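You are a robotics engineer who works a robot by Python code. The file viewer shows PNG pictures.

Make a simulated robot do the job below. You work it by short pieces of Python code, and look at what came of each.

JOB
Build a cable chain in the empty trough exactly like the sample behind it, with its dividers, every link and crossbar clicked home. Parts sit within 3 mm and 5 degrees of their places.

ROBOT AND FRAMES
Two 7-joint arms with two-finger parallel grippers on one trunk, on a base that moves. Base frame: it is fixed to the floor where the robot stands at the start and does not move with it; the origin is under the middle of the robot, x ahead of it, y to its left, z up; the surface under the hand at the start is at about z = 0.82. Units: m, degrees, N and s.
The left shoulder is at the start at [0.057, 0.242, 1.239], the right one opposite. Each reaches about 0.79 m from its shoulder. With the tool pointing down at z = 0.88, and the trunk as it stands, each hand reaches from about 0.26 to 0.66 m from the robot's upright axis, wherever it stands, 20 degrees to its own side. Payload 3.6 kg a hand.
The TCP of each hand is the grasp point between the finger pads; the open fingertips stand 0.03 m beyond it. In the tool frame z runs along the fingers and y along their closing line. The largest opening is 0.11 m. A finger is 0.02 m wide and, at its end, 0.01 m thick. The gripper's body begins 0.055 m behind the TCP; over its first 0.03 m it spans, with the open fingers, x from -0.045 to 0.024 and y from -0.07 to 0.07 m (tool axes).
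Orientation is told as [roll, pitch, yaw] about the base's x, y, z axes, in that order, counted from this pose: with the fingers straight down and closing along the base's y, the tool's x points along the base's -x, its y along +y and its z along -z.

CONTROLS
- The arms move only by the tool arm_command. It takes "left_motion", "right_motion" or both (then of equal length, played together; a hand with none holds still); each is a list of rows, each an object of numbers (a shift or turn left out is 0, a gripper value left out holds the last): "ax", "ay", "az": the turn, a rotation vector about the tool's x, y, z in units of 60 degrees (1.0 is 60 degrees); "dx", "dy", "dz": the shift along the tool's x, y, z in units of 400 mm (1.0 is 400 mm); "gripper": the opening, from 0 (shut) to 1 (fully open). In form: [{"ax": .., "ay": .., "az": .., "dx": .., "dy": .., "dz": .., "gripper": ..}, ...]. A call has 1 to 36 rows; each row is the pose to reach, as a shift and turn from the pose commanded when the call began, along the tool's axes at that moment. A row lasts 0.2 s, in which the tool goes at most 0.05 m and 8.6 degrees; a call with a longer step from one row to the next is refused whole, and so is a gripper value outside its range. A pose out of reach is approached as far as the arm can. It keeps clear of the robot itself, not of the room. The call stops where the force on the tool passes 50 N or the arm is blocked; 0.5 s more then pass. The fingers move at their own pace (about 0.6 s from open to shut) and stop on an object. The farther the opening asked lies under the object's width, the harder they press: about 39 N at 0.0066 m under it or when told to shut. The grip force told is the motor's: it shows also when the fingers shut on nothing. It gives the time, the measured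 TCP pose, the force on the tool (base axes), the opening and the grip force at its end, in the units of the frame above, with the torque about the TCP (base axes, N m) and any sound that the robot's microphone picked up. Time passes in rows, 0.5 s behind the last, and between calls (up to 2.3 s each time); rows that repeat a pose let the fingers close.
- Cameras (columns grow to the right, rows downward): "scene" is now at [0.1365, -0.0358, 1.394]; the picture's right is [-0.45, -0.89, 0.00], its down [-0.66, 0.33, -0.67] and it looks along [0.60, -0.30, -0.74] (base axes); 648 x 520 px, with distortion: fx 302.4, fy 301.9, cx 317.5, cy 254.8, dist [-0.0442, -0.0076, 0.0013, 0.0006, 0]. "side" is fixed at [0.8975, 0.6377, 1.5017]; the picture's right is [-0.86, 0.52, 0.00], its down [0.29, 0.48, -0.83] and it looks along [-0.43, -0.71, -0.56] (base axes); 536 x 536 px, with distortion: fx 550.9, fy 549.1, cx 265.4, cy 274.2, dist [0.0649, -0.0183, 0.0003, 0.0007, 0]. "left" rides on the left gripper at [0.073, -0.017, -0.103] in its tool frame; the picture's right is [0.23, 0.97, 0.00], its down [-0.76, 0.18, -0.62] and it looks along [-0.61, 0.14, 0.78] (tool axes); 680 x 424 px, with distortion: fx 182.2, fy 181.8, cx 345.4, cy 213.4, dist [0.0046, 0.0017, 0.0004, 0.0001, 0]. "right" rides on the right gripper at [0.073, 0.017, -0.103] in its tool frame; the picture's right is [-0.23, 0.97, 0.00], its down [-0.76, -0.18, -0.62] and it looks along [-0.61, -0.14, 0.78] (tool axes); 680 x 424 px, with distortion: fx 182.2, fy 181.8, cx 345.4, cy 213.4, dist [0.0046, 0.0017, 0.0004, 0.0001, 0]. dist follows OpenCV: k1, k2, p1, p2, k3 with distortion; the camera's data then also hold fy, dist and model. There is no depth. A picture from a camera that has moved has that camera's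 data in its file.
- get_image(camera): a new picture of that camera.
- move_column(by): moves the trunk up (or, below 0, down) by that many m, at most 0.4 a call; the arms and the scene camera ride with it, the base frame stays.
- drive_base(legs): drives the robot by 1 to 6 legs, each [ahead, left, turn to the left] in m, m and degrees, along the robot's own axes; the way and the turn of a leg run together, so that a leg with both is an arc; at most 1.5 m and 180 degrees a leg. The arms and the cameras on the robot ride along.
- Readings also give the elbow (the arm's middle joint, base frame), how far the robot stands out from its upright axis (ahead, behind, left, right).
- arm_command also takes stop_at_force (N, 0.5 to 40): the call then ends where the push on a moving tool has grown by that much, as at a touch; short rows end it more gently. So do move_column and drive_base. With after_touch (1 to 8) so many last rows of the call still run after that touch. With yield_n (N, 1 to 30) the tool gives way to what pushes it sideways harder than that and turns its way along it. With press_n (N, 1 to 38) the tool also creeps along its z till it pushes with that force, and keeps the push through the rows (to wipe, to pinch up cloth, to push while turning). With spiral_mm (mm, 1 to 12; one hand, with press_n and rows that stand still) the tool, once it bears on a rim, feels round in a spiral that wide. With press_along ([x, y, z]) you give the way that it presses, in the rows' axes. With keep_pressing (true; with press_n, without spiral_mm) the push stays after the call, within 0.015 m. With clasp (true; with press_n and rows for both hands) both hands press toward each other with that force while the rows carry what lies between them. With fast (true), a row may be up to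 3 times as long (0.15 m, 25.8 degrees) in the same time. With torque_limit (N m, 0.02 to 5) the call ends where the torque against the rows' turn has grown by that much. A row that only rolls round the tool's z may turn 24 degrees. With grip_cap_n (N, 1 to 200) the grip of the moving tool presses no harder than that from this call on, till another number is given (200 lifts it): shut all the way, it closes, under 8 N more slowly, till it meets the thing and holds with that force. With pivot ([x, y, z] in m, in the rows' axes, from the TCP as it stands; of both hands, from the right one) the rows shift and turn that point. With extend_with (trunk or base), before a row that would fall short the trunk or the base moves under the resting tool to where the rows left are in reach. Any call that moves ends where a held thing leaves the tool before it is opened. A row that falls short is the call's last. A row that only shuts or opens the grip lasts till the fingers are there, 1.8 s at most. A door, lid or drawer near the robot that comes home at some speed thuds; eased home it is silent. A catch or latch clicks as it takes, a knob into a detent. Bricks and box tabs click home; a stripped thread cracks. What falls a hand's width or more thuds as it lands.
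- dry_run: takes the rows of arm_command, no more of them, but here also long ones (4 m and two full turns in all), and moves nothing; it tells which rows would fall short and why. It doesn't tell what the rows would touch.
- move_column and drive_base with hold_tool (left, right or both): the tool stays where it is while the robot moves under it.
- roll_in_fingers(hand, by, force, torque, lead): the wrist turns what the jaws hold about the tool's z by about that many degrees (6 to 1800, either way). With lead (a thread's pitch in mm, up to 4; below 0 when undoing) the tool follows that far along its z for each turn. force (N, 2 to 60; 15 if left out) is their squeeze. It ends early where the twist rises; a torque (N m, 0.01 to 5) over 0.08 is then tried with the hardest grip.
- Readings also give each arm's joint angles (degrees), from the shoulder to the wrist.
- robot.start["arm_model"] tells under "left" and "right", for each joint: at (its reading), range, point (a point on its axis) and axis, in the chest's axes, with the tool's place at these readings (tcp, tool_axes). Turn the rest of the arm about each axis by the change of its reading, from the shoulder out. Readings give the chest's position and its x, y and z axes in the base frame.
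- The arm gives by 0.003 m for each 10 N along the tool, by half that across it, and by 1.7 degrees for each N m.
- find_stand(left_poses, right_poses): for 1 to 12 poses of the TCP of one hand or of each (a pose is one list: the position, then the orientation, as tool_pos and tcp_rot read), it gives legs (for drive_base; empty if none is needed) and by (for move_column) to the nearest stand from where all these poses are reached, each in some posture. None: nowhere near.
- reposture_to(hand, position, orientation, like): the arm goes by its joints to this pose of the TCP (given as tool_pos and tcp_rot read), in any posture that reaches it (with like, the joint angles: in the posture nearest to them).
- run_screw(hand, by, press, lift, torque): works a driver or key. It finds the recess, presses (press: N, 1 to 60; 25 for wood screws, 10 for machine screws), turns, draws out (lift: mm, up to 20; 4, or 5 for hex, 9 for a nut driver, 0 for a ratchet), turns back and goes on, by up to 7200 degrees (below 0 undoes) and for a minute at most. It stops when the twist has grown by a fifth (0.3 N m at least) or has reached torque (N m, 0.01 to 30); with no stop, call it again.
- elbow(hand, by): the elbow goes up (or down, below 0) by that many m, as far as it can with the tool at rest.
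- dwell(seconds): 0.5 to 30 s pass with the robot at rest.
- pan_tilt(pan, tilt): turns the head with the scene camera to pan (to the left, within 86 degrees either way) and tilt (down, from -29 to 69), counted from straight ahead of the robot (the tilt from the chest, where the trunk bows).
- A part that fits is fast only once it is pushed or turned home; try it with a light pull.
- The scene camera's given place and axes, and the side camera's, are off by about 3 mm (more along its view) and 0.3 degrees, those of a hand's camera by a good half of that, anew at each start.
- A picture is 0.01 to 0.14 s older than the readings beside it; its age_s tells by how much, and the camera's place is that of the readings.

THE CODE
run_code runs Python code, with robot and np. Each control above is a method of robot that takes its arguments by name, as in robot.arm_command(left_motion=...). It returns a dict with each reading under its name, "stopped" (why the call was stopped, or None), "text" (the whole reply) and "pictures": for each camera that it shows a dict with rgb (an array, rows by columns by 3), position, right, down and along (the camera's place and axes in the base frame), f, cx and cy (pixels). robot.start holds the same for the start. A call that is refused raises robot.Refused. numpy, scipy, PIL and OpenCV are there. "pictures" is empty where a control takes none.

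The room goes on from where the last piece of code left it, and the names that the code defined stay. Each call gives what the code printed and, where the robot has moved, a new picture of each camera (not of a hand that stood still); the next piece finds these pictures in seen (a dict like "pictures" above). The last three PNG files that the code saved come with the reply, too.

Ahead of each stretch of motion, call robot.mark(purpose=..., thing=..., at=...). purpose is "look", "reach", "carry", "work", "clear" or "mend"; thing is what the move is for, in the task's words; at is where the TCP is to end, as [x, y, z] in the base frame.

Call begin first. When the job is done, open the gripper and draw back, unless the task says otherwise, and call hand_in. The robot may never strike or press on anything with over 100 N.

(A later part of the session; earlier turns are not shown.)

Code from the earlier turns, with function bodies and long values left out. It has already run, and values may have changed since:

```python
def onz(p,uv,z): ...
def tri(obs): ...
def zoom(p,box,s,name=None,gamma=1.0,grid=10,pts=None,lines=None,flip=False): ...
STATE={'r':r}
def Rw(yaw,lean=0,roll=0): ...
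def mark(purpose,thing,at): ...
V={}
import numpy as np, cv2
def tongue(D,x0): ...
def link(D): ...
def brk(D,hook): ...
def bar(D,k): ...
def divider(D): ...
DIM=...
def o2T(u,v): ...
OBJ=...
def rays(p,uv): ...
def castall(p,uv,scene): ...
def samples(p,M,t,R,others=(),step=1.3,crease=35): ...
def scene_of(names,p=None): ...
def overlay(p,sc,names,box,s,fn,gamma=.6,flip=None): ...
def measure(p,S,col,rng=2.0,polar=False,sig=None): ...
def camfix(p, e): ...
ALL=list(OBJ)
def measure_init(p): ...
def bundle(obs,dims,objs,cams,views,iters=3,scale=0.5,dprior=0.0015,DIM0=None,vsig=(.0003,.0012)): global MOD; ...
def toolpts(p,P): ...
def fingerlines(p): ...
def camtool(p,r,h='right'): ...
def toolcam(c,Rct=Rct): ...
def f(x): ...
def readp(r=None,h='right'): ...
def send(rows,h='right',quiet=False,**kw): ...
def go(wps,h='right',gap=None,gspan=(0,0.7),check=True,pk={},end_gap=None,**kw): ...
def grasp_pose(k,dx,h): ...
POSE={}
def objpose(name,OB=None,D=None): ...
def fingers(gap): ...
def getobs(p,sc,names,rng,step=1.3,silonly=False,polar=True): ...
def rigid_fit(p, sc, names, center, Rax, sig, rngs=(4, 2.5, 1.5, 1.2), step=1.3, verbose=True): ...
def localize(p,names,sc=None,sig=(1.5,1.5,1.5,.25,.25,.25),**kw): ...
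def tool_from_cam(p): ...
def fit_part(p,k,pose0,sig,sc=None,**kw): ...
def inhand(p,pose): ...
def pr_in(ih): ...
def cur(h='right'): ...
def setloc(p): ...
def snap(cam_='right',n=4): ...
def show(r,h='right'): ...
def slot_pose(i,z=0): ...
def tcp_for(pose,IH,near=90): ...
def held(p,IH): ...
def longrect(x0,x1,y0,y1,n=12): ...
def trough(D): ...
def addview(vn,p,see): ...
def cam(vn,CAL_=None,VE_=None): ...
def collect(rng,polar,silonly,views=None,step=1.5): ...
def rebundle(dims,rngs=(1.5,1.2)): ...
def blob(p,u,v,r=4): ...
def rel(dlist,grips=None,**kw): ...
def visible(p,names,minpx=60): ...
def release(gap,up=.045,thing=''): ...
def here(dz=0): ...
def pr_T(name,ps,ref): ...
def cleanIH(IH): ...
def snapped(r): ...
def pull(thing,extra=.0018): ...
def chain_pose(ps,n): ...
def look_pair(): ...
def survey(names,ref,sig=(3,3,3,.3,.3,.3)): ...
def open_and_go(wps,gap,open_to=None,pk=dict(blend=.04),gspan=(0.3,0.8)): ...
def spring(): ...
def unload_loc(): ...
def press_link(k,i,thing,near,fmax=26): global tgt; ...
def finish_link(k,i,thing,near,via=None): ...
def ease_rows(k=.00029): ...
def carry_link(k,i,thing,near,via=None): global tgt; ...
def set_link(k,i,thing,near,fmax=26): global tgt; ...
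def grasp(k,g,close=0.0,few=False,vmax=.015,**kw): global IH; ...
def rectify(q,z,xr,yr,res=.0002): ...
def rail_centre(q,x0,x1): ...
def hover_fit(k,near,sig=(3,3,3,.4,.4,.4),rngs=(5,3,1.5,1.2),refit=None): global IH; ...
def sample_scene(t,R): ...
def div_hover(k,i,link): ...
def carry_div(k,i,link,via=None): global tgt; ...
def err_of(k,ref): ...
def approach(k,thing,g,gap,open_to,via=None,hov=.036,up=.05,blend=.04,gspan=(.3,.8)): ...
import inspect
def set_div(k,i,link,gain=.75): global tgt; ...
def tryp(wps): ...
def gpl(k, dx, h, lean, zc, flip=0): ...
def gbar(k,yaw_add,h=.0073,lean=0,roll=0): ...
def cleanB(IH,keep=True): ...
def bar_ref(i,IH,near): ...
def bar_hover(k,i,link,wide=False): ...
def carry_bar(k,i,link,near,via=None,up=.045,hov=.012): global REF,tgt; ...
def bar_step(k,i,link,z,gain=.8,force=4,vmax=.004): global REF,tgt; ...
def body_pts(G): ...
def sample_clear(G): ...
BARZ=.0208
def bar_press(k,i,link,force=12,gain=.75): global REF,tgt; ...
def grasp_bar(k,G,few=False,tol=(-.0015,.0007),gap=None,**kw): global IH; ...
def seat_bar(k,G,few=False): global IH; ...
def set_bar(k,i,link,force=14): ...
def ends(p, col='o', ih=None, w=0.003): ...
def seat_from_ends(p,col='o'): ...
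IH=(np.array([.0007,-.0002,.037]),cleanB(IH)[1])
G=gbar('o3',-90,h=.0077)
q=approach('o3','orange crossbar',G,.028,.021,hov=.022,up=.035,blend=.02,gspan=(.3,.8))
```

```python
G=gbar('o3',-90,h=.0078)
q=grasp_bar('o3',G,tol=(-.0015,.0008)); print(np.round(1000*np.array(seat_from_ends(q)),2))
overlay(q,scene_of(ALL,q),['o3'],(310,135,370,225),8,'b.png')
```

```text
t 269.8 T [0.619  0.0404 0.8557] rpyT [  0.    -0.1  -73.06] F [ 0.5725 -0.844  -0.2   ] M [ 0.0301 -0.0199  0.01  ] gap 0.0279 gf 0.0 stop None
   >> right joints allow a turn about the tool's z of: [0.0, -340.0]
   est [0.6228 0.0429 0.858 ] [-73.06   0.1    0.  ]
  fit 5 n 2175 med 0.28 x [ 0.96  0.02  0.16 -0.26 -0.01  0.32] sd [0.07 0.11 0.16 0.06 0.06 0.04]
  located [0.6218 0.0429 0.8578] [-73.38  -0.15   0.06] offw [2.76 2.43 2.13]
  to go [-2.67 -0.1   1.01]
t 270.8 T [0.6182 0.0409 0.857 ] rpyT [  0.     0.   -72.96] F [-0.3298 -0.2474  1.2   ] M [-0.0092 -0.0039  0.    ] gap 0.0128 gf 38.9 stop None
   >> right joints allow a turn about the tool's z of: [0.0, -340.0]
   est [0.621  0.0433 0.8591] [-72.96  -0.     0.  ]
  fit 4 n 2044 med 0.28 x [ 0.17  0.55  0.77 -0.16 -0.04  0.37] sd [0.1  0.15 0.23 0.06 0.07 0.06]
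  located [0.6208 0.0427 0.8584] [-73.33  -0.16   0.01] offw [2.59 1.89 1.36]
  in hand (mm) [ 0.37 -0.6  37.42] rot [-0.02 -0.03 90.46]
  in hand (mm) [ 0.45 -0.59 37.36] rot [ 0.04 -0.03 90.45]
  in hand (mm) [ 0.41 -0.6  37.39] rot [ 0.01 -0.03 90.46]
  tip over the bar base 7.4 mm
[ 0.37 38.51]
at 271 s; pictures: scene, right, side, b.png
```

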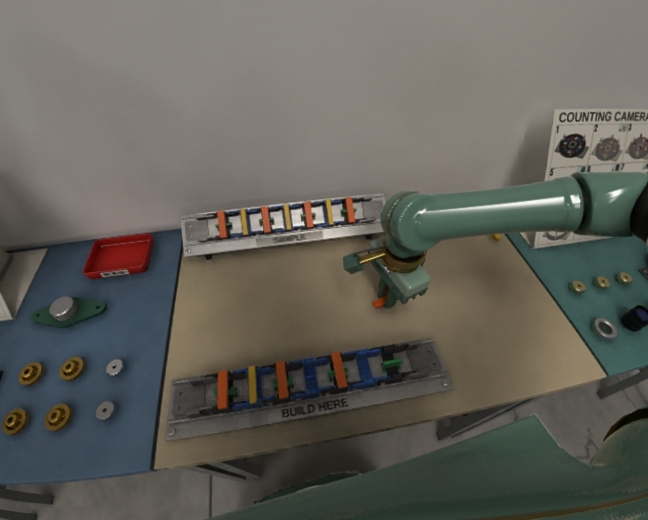

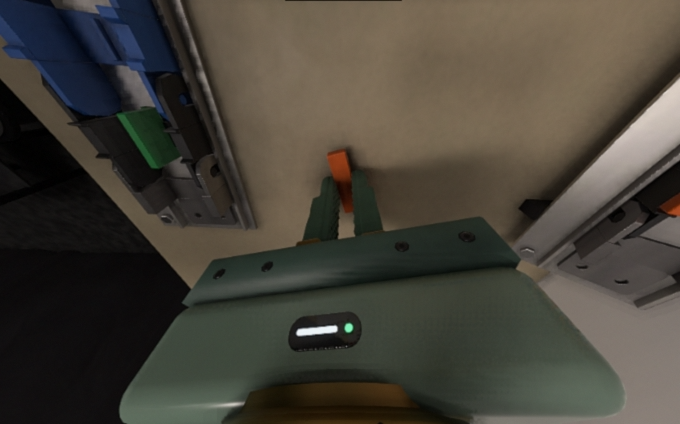

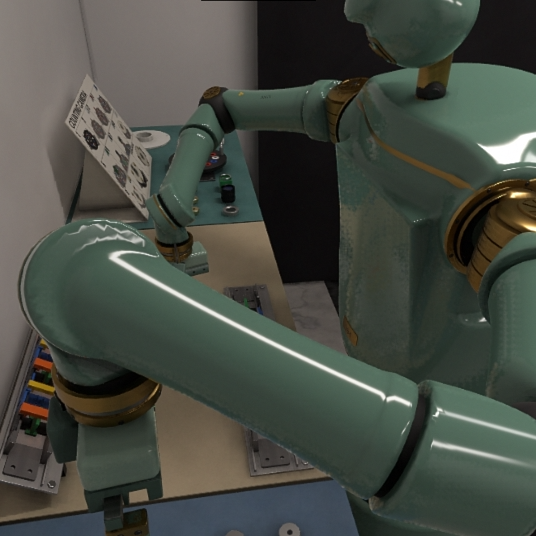

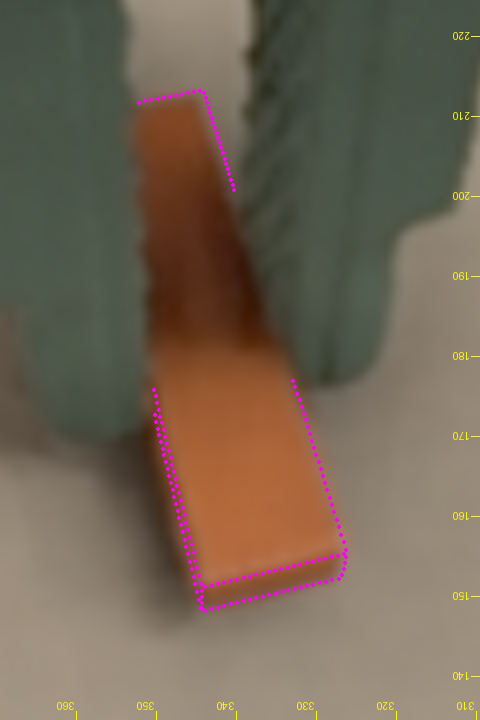

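```python
IH=(np.array([.0002,-.0002,.0379]),cleanB(IH)[1])
REF,tgt=bar_ref(7,IH,0); mark('carry','orange crossbar',tgt)
go([here(.046),tgt+[0,0,.024,0,0,0],tgt+[0,0,.010,0,0,0]],pk=dict(blend=.02))
q=bar_hover('o3',7,'k4',wide=True)
ps=fit_part(q,'o4',POSE['o4'],(1,1,1.5,1,1,1),rngs=(2,1.2)); pr_T('o4',ps,slot_pose(5,BARZ))
overlay(q,scene_of(ALL,q),['o3','k4','g4','end','b3','o4'],(270,110,480,240),6,'a.png')
```

```text
t 274.1 T [0.4916 0.0714 0.8889] rpyT [-0.3   0.    0.64] F [-0.2279 -0.747  -0.3   ] M [-0.0131  0.0053  0.01  ] gap 0.0128 gf 39.0 stop None
   >> right joints allow a turn about the tool's z of: [40.0, -300.0]
   est [0.4942 0.0733 0.8903] [ 0.64 -0.   -0.3 ]
  in hand (mm) [ 0.59 -0.14 37.9 ] rot [-0.02 -0.   90.09]
  fit 13 n 3407 med 0.36 x [-0.08 -1.44 -1.42 -0.02  0.09  0.21] sd [0.11 0.08 0.18 0.05 0.1  0.03]
  near shift [ 0.03 -0.08  0.02]
  located [0.4943 0.0747 0.8917] [ 0.43  0.09 -0.29] offw [2.69 3.27 2.8 ]
  bar off T (mm) [-0.28  0.36  8.27] rot T [-0.29 -0.08  0.25]
  fit ['o4'] n 222 med 0.23 x [-0.22  0.3   0.47 -0.14 -0.03  0.67] sd [0.41 0.37 0.66 0.65 0.8  0.42]
   o4 off (mm, own axes) [-0.22  0.3   0.47] rot [-0.14 -0.03  0.67]
at 274 s; pictures: scene, right, side, a.png
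```

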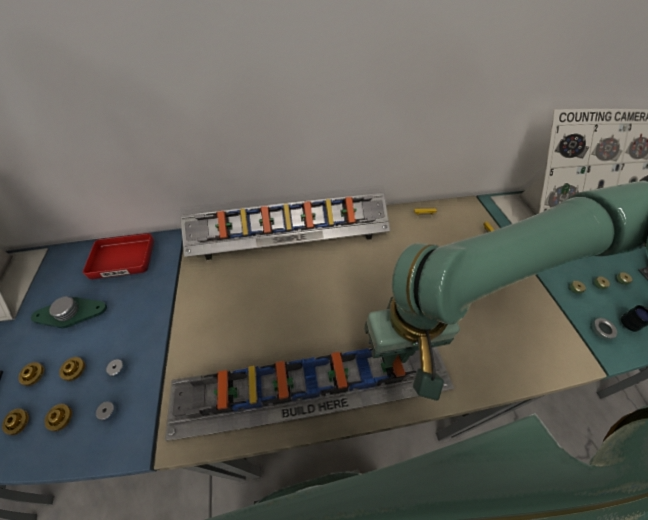

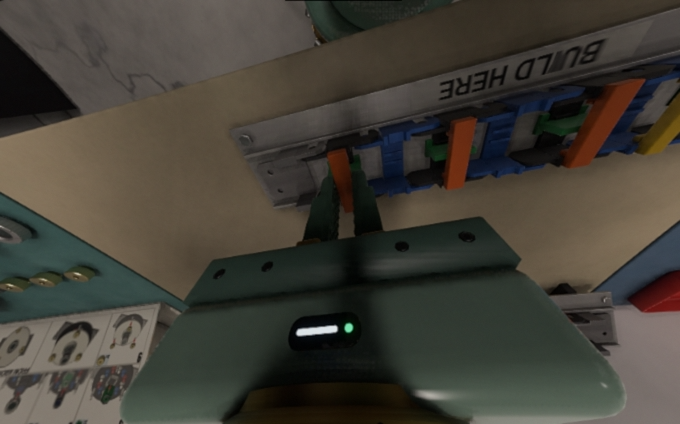

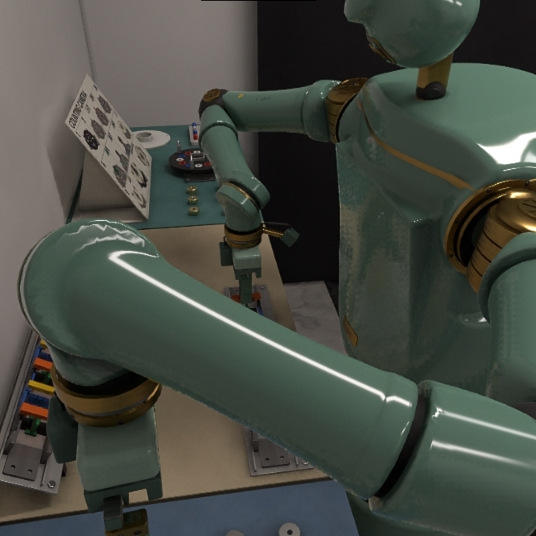

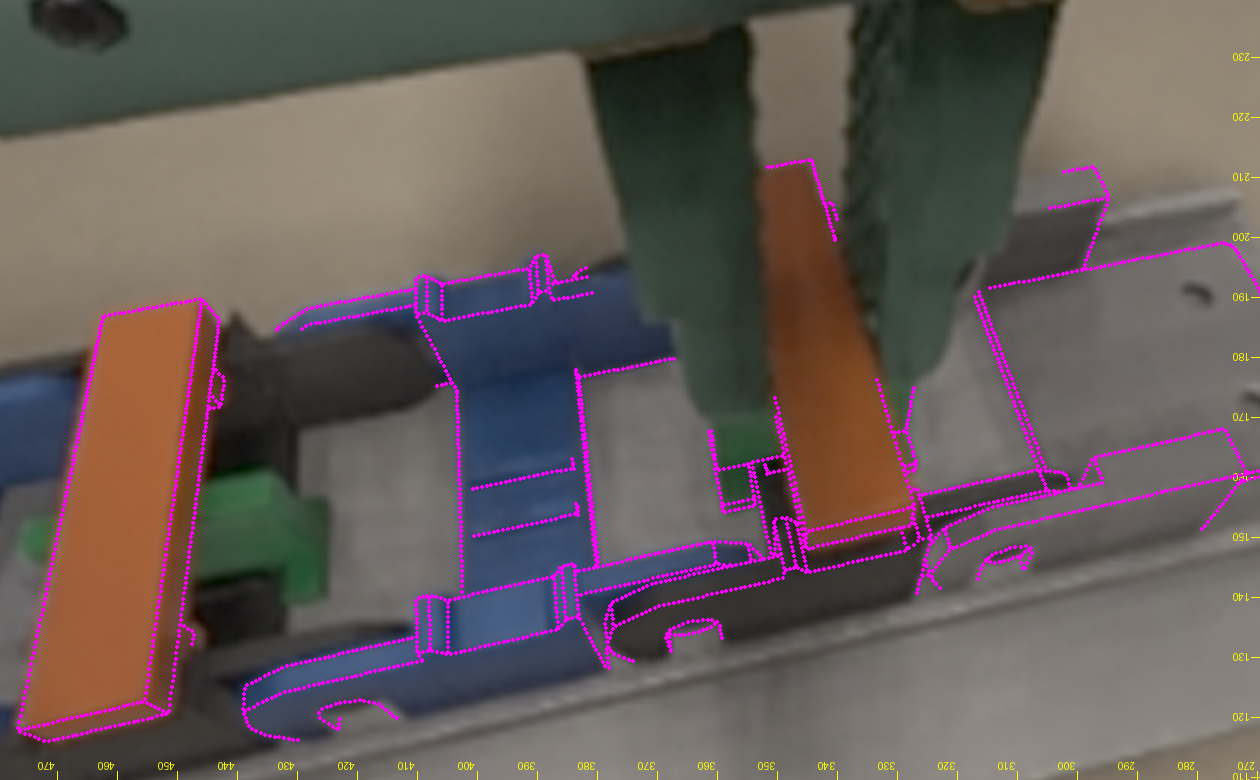

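```python
q=bar_press('o3',7,'k4',force=14,gain=.6)
```

```text
t 276.4 T [0.4937 0.0719 0.8804] rpyT [ 0.2  -0.8   0.64] F [ 0.1117 -1.038   0.8   ] M [ 0.0621 -0.1475  0.06  ] gap 0.0128 gf 39.2 stop stopped in row 8 (right hand): the force on the tool changed by as much as was asked; the commanded pose now lies on the row's line, as far along as the tool got
   >> right joints allow a turn about the tool's z of: [40.0, -300.0] | heard: snap | stopped in row 8 (right hand): the force on the tool changed by as much as was asked; the commanded pose now lies on the row's line, as far along as the tool got
   est [0.4964 0.0751 0.8832] [0.64 0.8  0.2 ]
['heard: snap']
  in hand (mm) [ 0.54 -0.29 37.88] rot [-0.04 -0.03 89.99]
  fit 12 n 3936 med 0.35 x [ 1.81  0.96  0.44  0.12 -0.02  0.19] sd [0.09 0.06 0.14 0.04 0.09 0.02]
  near shift [0.07 0.02 0.04]
  located [0.4946 0.0742 0.8828] [0.45 0.78 0.08] offw [0.92 2.33 2.39]
  bar off T (mm) [ 0.5   0.11 -0.64] rot T [ 0.08 -0.77  0.27]
at 276 s; pictures: scene, right, side
```

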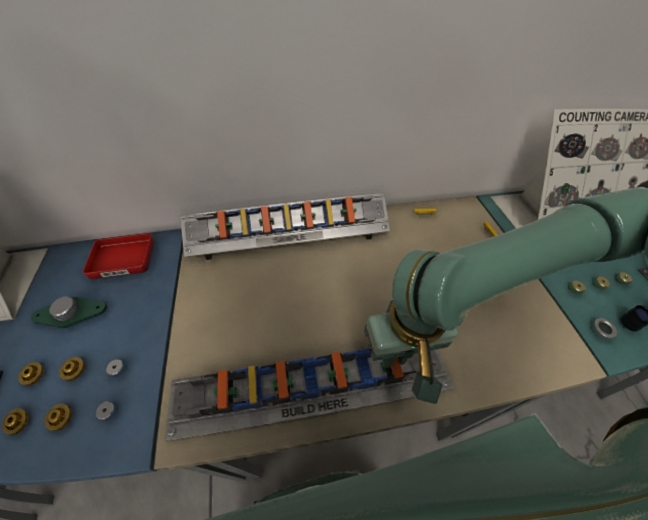

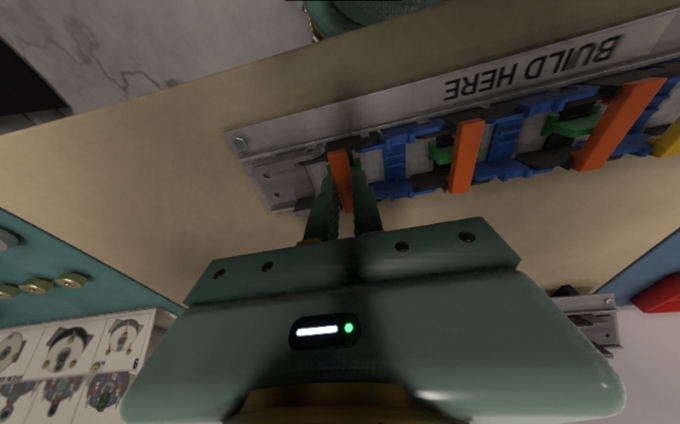

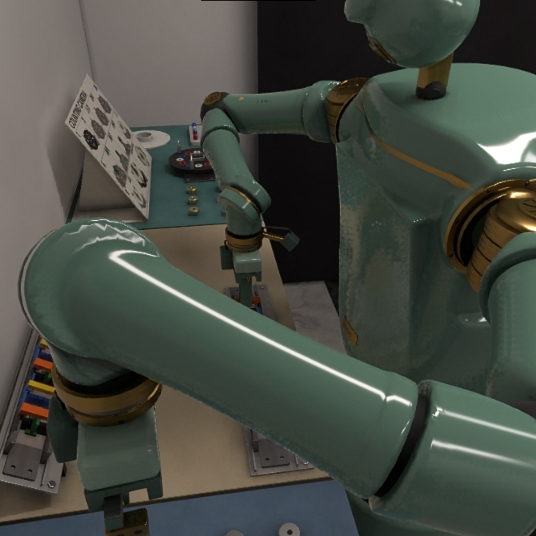

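```python
POSE['o3']=slot_pose(7,BARZ)
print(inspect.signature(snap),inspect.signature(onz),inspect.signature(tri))
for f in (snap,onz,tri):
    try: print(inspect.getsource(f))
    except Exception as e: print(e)
pS=snap('scene',4); pD=snap('side',4)
zoom(pS,(380,90,648,290),4,'a.png',gamma=.8); zoom(pD,(30,40,230,280),4,'b.png',gamma=.8)
zoom(V['o4pre'],(0,170,220,400),4,'c.png',gamma=.8)
```

```text
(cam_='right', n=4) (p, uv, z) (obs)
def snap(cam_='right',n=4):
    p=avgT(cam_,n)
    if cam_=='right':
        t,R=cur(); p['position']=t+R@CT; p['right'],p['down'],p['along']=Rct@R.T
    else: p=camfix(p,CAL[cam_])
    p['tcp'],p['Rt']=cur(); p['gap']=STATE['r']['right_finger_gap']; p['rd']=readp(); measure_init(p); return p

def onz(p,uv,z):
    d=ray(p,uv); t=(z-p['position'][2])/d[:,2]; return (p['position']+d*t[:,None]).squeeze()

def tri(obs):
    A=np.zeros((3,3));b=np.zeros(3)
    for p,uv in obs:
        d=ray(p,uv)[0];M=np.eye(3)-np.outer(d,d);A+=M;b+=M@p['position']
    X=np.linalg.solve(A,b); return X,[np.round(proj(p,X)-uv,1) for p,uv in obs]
at 276 s; pictures: a.png, b.png, c.png
```

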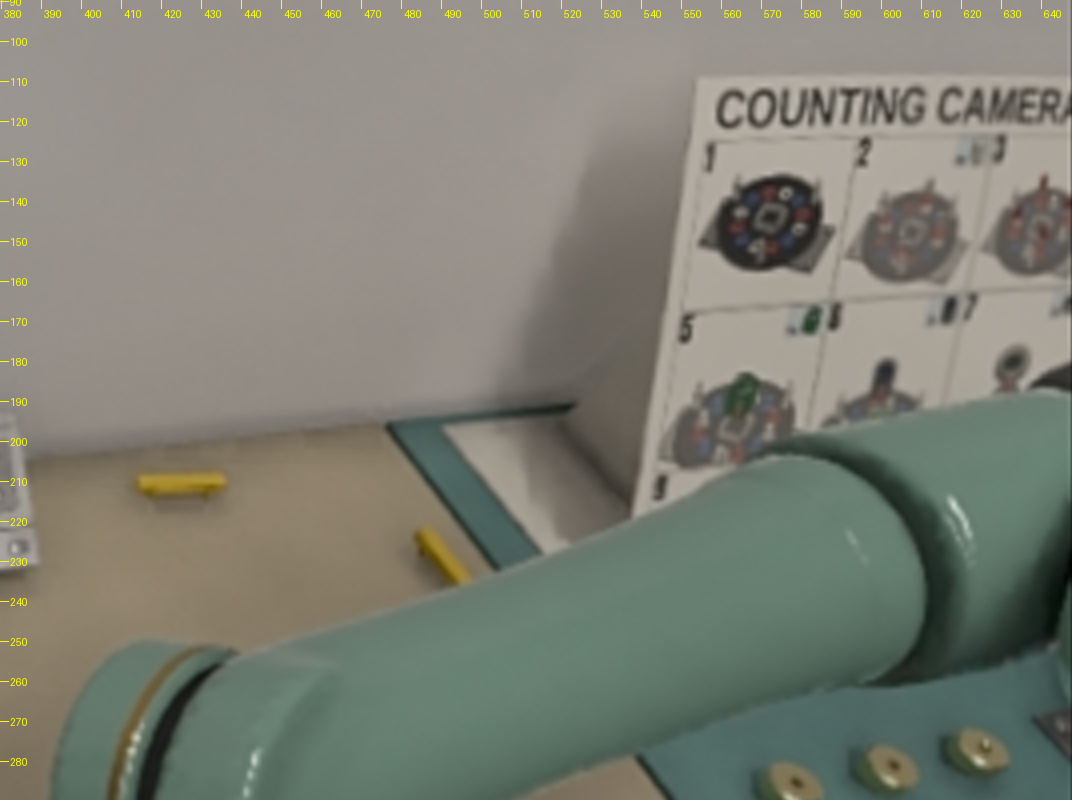

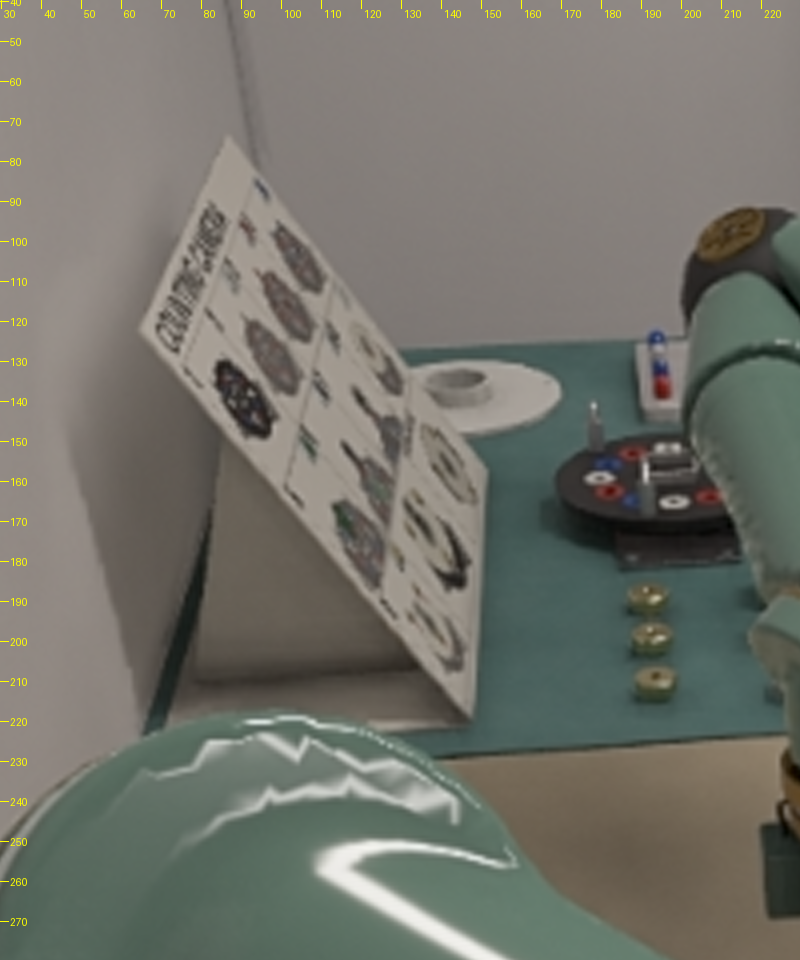

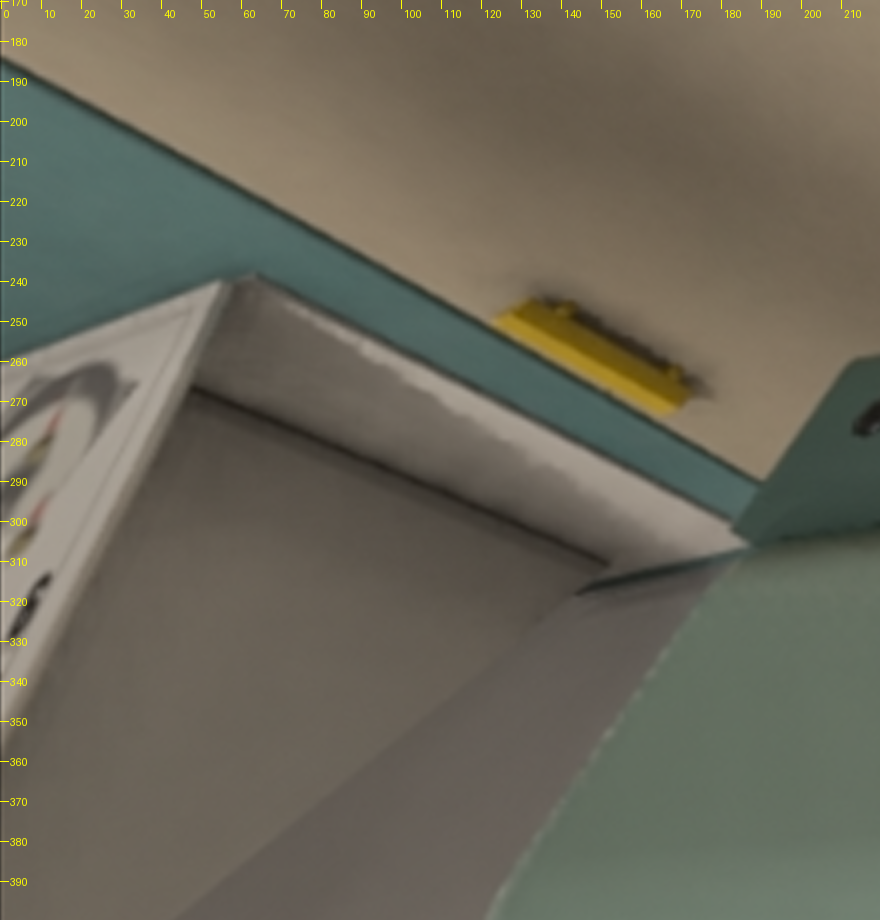

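```python
ZT=DIM['ZT']; h=V['o4pre']
print('card top left',tri([(pS,np.array([553.5,109.])),(pD,np.array([64.3,121.5]))]))
print('card bottom left',tri([(h,np.array([55.,239.5])),(pD,np.array([147.3,219.5]))]), onz(pD,np.array([147.3,219.5]),ZT+.002),onz(h,np.array([55.,239.5]),ZT+.002))
print('card edge pt',tri([(h,np.array([0.,357.])),(pD,np.array([120.,188.]))]))
for uv in ([400,203.5],[440,199.3],[476,195.8],[522,190.8],[490,196],[250,209.5]): print('back edge',uv,onz(pS,np.array(uv,float),ZT))
print('side: wall/table',onz(pD,np.array([[66,221.],[80,172.]]),ZT))
print(pS['position'],pD['position'])
for k in('y2','y3'): print(k,OBJ[k])
overlay(h,scene_of(ALL,h),['y3'],(100,220,200,300),8,'a.png')
overlay(pS,scene_of(ALL,pS),['y2','y3'],(400,190,510,250),9,'b.png')
```

```text
card top left (array([ 0.8483, -0.343 ,  1.0866]), [array([ 0.2, -0.3]), array([0.1, 0.3])])
card bottom left (array([ 0.6993, -0.3552,  0.8216]), [array([0.4, 0.2]), array([ 0.1, -0. ])]) [ 0.6994 -0.3526  0.823 ] [ 0.6987 -0.3517  0.823 ]
card edge pt (array([ 0.75  , -0.3124,  0.9325]), [array([-3.6,  0.4]), array([-0.6,  0.3])])
back edge [400, 203.5] [ 0.9004 -0.0886  0.821 ]
back edge [440, 199.3] [ 0.9002 -0.2018  0.821 ]
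back edge [476, 195.8] [ 0.8992 -0.308   0.821 ]
back edge [522, 190.8] [ 0.9007 -0.4535  0.821 ]
back edge [490, 196] [ 0.8927 -0.3471  0.821 ]
back edge [250, 209.5] [0.9404 0.3009 0.821 ]
side: wall/table [[ 0.9033 -0.377   0.821 ]
 [ 0.9077 -0.6889  0.821 ]]
[0.3363 0.2283 1.3446] [0.5797 0.9333 1.5005]
y2 ['ybar', np.float64(0.8557860495942021), np.float64(-0.13707701964047958), np.float64(-6.5534918648786435)]
y3 ['ybar', np.float64(0.7633956421286677), np.float64(-0.2706209679654813), np.float64(92.9659843547628)]
at 276 s; pictures: a.png, b.png
```

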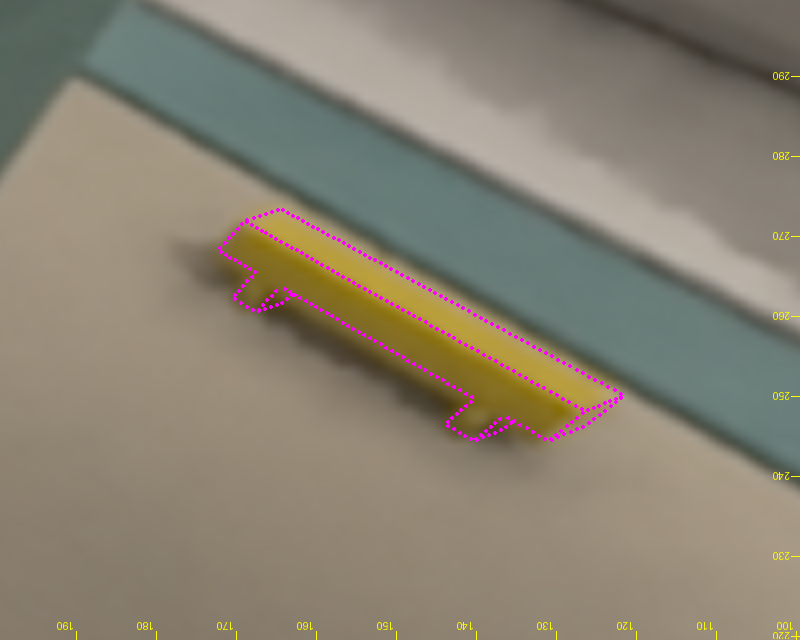

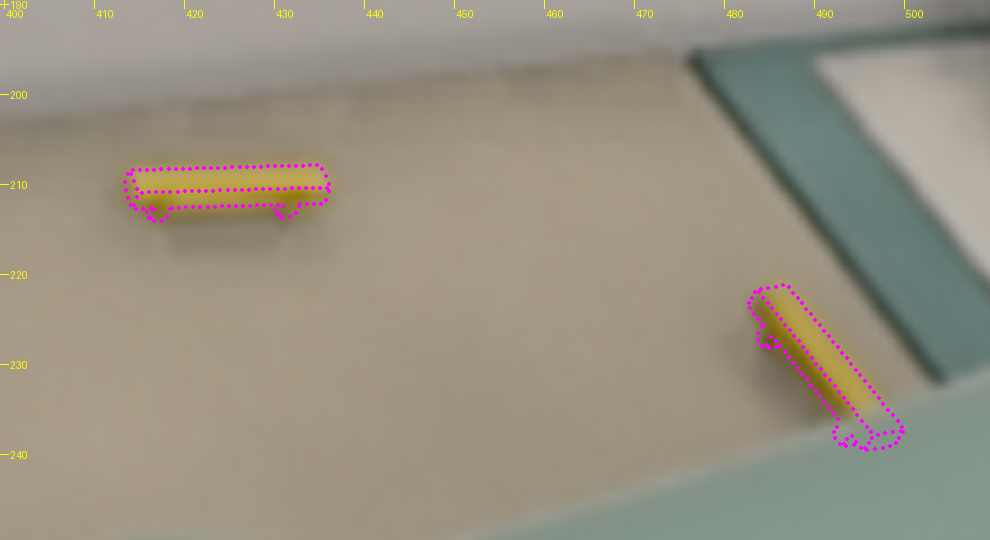

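```python
ps=fit_part(h,'y3',objpose('y3'),(2,2,.05,.02,.02,2),rngs=(2,1.2)); pr_T('y3',ps,objpose('y3'))
G=gbar('y3',-90,h=.006,roll=-3); print(G,body_pts(G)[:,1].min())
q=approach('y3','yellow crossbar',G,.026,.021,hov=.024,up=.024,blend=.016,gspan=(.3,.8))
print([l for l in STATE['r']['text'].split('\n') if 'elbow' in l])
overlay(q,scene_of(ALL,q),['y3'],(290,100,400,220),6,'a.png')
```

```text
fit ['y3'] n 157 med 0.12 x [ 0.91 -0.27 -0.    0.    0.   -0.25] sd [0.29 0.26 0.05 0.02 0.02 0.89]
   y3 off (mm, own axes) [ 0.91 -0.27 -0.  ] rot [ 0.    0.   -0.25]
[ 0.7633 -0.2692  0.857   2.966   0.     -3.    ] -0.33738742822964873
t 280.8 T [ 0.7611 -0.2695  0.8806] rpyT [-3.3   0.6   3.34] F [-0.7325  0.4511  0.1   ] M [-0.0223  0.0015  0.05  ] gap 0.0255 gf 0.1 stop None
   >> right joints allow a turn about the tool's z of: [150.0, -200.0]
   est [ 0.762  -0.2672  0.883 ] [ 3.34 -0.6  -3.3 ]
  fit ['y2', 'y3'] n 153 med 0.2 x [-1.31  1.19 -1.29 -0.06 -0.02  0.01] sd [0.55 0.42 1.23 0.39 0.39 0.26]
   y3 off (mm, own axes) [ 0.  0. -0.] rot [-0.    0.    0.01]
  located [ 0.7633 -0.2684  0.8843] [ 3.33 -0.61 -3.24] offw [2.23 1.14 3.68]
  to go [ 0.     -0.0008 -0.0273 -0.3669  0.6127  0.2435]
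['left_elbow: [0.6435, 0.5469, 1.2205]', 'right_elbow: [0.3484, -0.3961, 1.1416]']
at 281 s; pictures: scene, right, side, a.png
```

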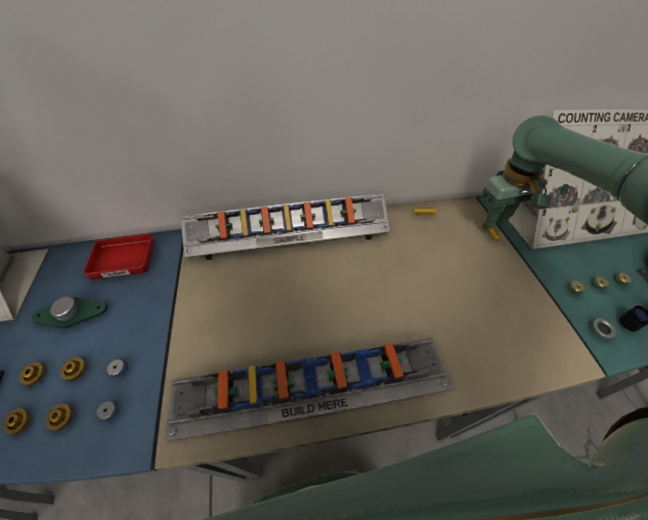

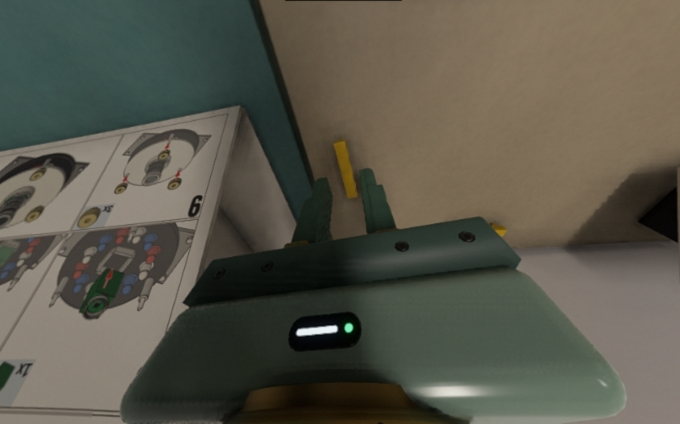

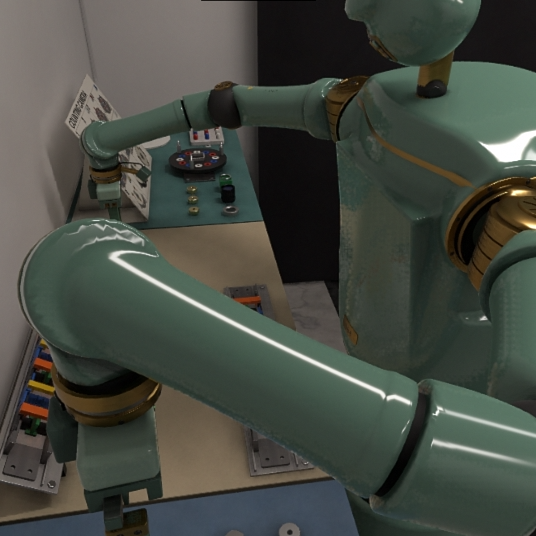

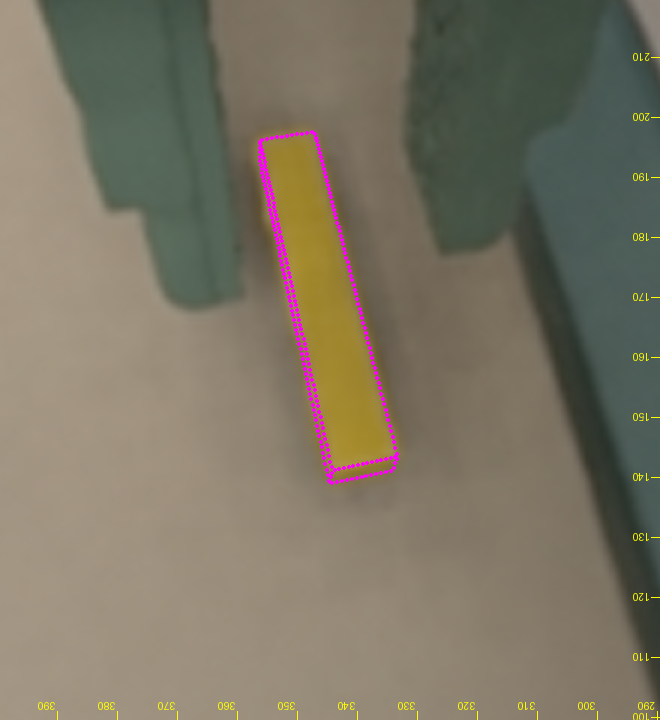

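```python
setloc(tool_from_cam(dict(q,position=q['position']+[.0004,0,-.0009])))
G=gbar('y3',-90,h=.006,roll=-3)
q=grasp_bar('y3',G,few=True,tol=(-.002,.002),stop_at_force=6)
overlay(q,scene_of(ALL,q),['y3'],(310,135,370,225),8,'b.png')
```

```text
located [ 0.7637 -0.2684  0.8834] [ 3.33 -0.61 -3.24] offw [2.63 1.14 2.78]
t 282.6 T [ 0.7632 -0.2721  0.8532] rpyT [-3.6   0.2   2.64] F [ 0.4511  0.7325 -0.5   ] M [ 0.0078 -0.0184 -0.02  ] gap 0.0255 gf 0.1 stop None
   >> right joints allow a turn about the tool's z of: [150.0, -190.0]
   est [ 0.7659 -0.2709  0.856 ] [ 2.64 -0.2  -3.6 ]
  fit ['y2', 'y3'] n 170 med 0.31 x [ 0.29 -0.33 -0.58 -0.05 -0.01 -0.04] sd [0.41 0.22 0.81 0.3  0.29 0.24]
  located [ 0.7656 -0.2706  0.8566] [ 2.67 -0.21 -3.55] offw [2.34 1.47 3.35]
  to go [-2.27  1.41  0.45]
t 283.2 T [ 0.763  -0.2724  0.853 ] rpyT [-3.1   0.1   2.54] F [-0.0291 -0.4463  1.4   ] M [ 0.0068  0.0354 -0.03  ] gap 0.0091 gf 39.2 stop None
   >> right joints allow a turn about the tool's z of: [150.0, -190.0]
   est [ 0.7654 -0.2709  0.8564] [ 2.54 -0.1  -3.1 ]
  fit ['y2', 'y3'] n 92 med 0.29 x [-0.01 -2.09  0.08 -0.04 -0.    0.04] sd [0.45 0.28 1.07 0.3  0.3  0.27]
  located [ 0.7654 -0.2688  0.8563] [ 2.5  -0.1  -3.06] offw [2.35 3.56 3.28]
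  in hand (mm) [ 2.03 -0.35 35.11] rot [-0.15 -0.09 90.15]
  in hand (mm) [ 2.21 -0.33 34.91] rot [-0.09 -0.06 90.14]
  in hand (mm) [ 2.12 -0.34 35.01] rot [-0.12 -0.07 90.14]
  tip over the bar base 5.0 mm
at 283 s; pictures: scene, right, side, b.png
```

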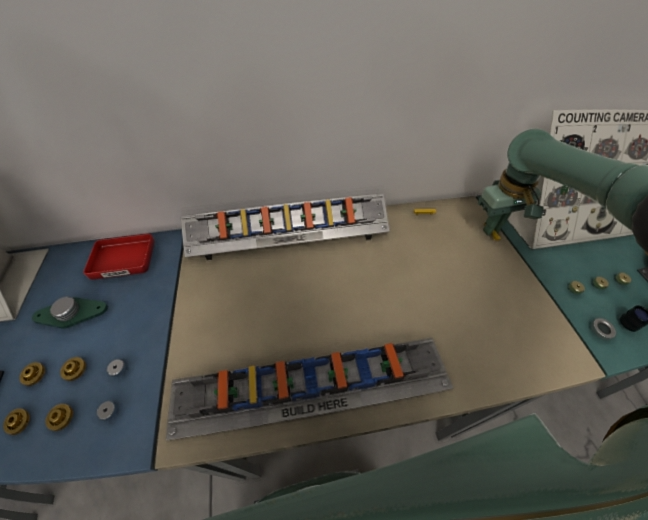

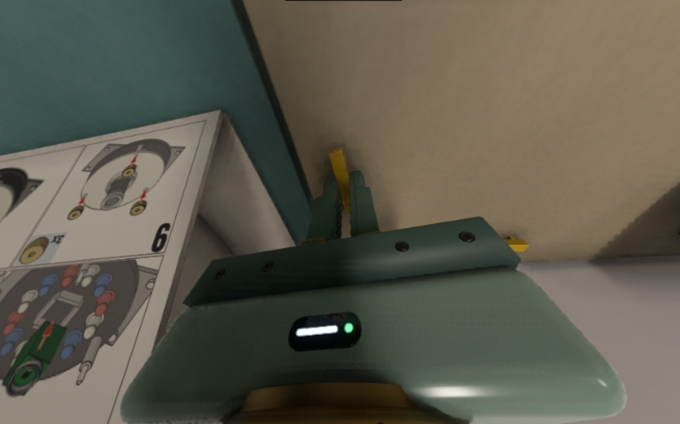

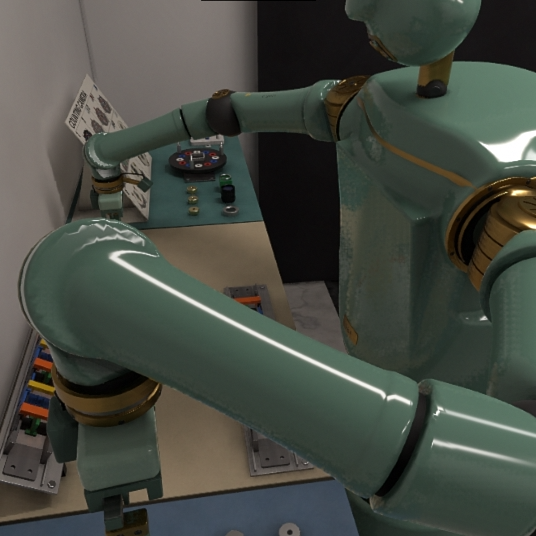

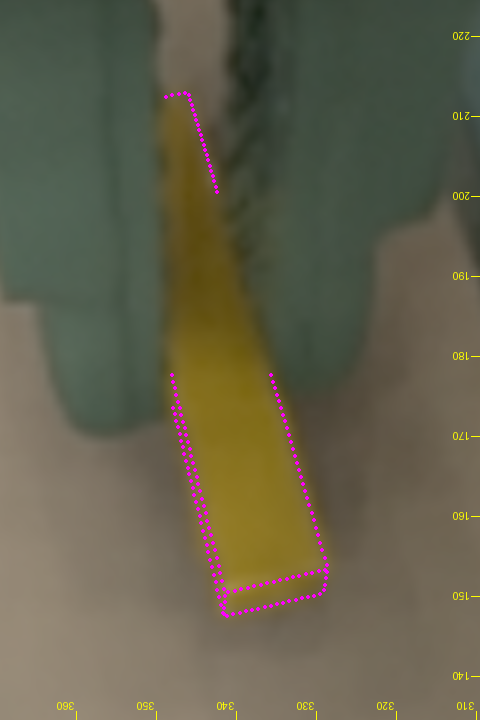

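```python
setloc(tool_from_cam(dict(q,position=q['position']+[0,-.0015,-.0007])))
REF,tgt=bar_ref(6,IH,0); mark('carry','yellow crossbar',tgt)
go([here(.05)+[-.004,.012,0,0,0,0],tgt+[0,0,.028,0,0,0],tgt+[0,0,.011,0,0,0]],pk=dict(blend=.02))
q=bar_hover('y3',6,'b3',wide=True)
ps=fit_part(q,'o3',POSE['o3'],(1,1,1.5,1,1,1),rngs=(2,1.2)); pr_T('o3',ps,slot_pose(7,BARZ))
overlay(q,scene_of(ALL,q),['y3','b3','o3','o4'],(260,110,430,240),7,'a.png')
```

```text
located [ 0.7654 -0.2703  0.8556] [ 2.5  -0.1  -3.06] offw [2.35 2.06 2.58]
t 287.5 T [0.4925 0.1192 0.887 ] rpyT [-0.4   0.    0.54] F [ 0.4705 -0.3444 -0.6   ] M [ 0.0276  0.0116 -0.01  ] gap 0.0091 gf 38.6 stop None
   >> right joints allow a turn about the tool's z of: [40.0, -310.0]
   est [0.4949 0.1213 0.8896] [ 0.54 -0.   -0.4 ]
  in hand (mm) [ 2.32 -0.28 35.  ] rot [-0.12 -0.11 90.11]
  fit 17 n 4641 med 0.35 x [ 1.04  0.43  1.29 -0.05  0.04  0.1 ] sd [0.08 0.06 0.08 0.03 0.08 0.02]
  near shift [ 0.11 -0.05 -0.01]
  located [0.4939 0.1208 0.8883] [ 0.44  0.04 -0.35] offw [1.39 1.6  1.28]
  bar off T (mm) [-2.46  0.31  7.75] rot T [-0.28 -0.16  0.4 ]
  fit ['o3'] n 158 med 0.27 x [-0.03  0.44  0.39  0.14 -0.18  0.03] sd [0.47 0.42 0.86 0.74 0.92 0.5 ]
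   o3 off (mm, own axes) [-0.03  0.44  0.39] rot [ 0.14 -0.18  0.03]
at 288 s; pictures: scene, right, side, a.png
```

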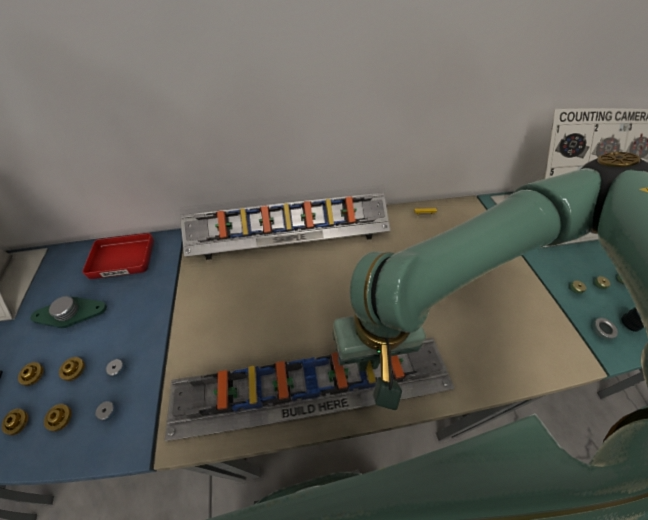

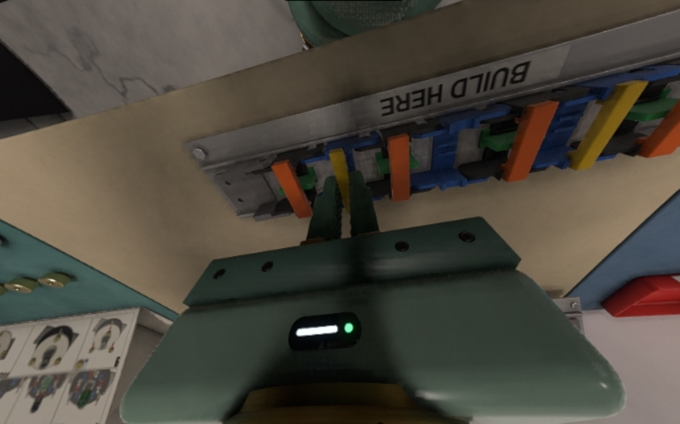

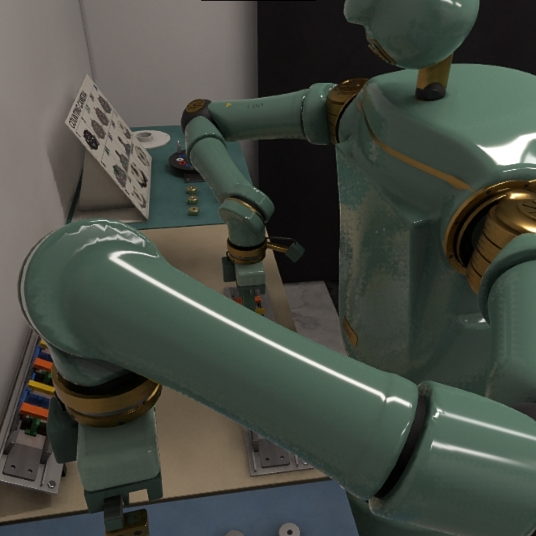

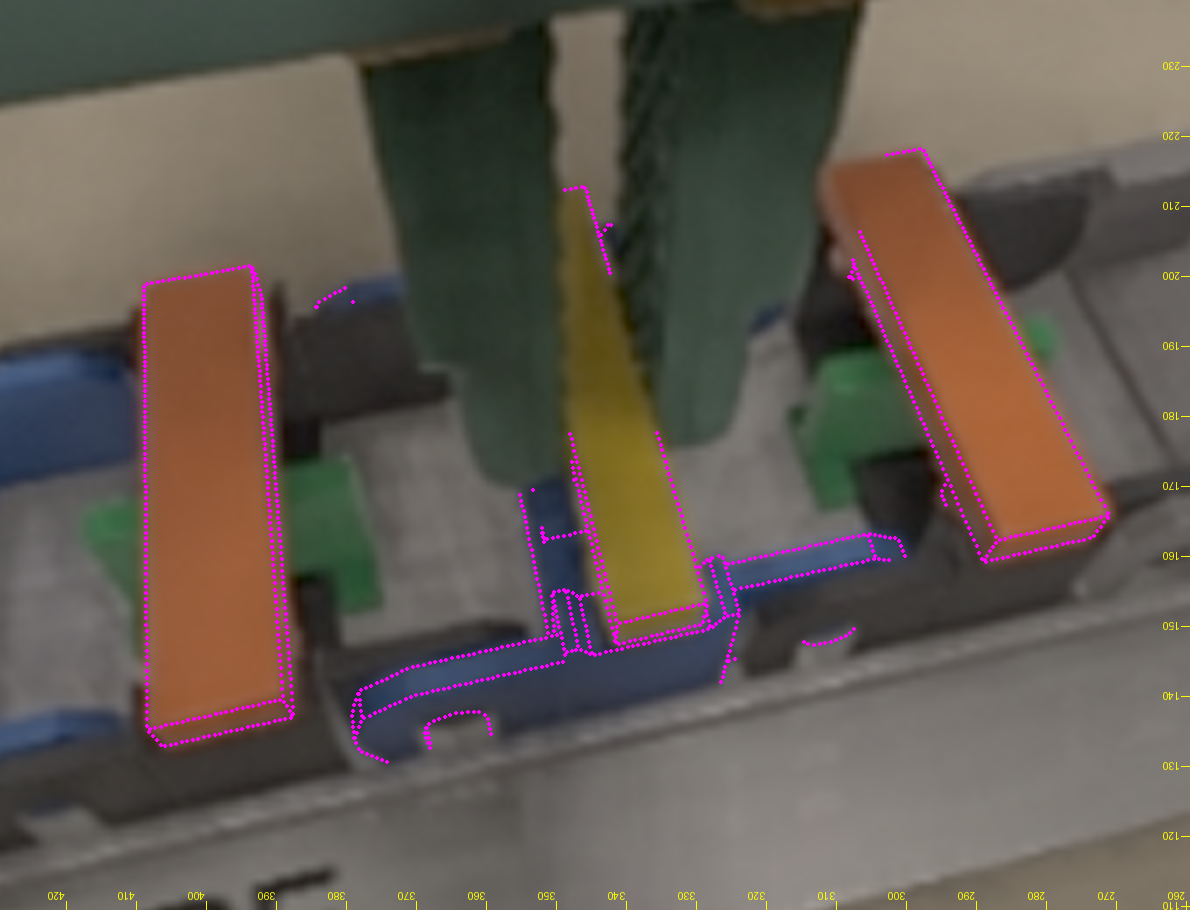

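```python
IH[0][0]=.0022
q=set_bar('y3',6,'b3')
```

```text
t 288.6 T [0.4934 0.1176 0.885 ] rpyT [-0.1   0.1   0.14] F [ 0.1117 -1.038   0.3   ] M [0. 0. 0.] gap 0.0091 gf 39.0 stop None
   >> right joints allow a turn about the tool's z of: [40.0, -310.0]
   est [0.4948 0.1192 0.8863] [ 0.14 -0.1  -0.1 ]
  in hand (mm) [ 2.39 -0.26 35.  ] rot [-0.12 -0.11 90.08]
  fit 16 n 3882 med 0.33 x [-0.75 -1.48 -1.22 -0.12  0.17  0.17] sd [0.08 0.07 0.09 0.04 0.09 0.02]
  near shift [ 0.05  0.   -0.01]
  located [0.4956 0.1207 0.8875] [-0.03  0.07  0.02] offw [2.17 3.07 2.5 ]
  bar off T (mm) [-0.86  0.44  6.96] rot T [ 0.09 -0.19 -0.07]
t 290.6 T [0.4953 0.1181 0.8786] rpyT [-0.1   0.1   0.14] F [-0.6111 -1.1254  0.4   ] M [-0.0956  0.0466  0.03  ] gap 0.0091 gf 39.3 stop stopped in row 8 (right hand): the force on the tool changed by as much as was asked; the commanded pose now lies on the row's line, as far along as the tool got
   >> right joints allow a turn about the tool's z of: [40.0, -300.0] | heard: snap | stopped in row 8 (right hand): the force on the tool changed by as much as was asked; the commanded pose now lies on the row's line, as far along as the tool got
   est [0.4975 0.1212 0.8811] [ 0.14 -0.1  -0.1 ]
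['heard: snap']
  in hand (mm) [ 2.42 -0.42 35.01] rot [-0.13 -0.1  90.08]
  fit 16 n 4417 med 0.33 x [1.14 0.92 0.78 0.07 0.18 0.21] sd [0.07 0.06 0.08 0.03 0.08 0.02]
  near shift [ 0.08 -0.06 -0.01]
  located [0.4964 0.1202 0.8803] [-0.08  0.08 -0.17] offw [1.09 2.11 1.7 ]
  bar off T (mm) [-0.07 -0.17 -0.23] rot T [-0.09 -0.2  -0.11]
at 291 s; pictures: scene, right, side
```

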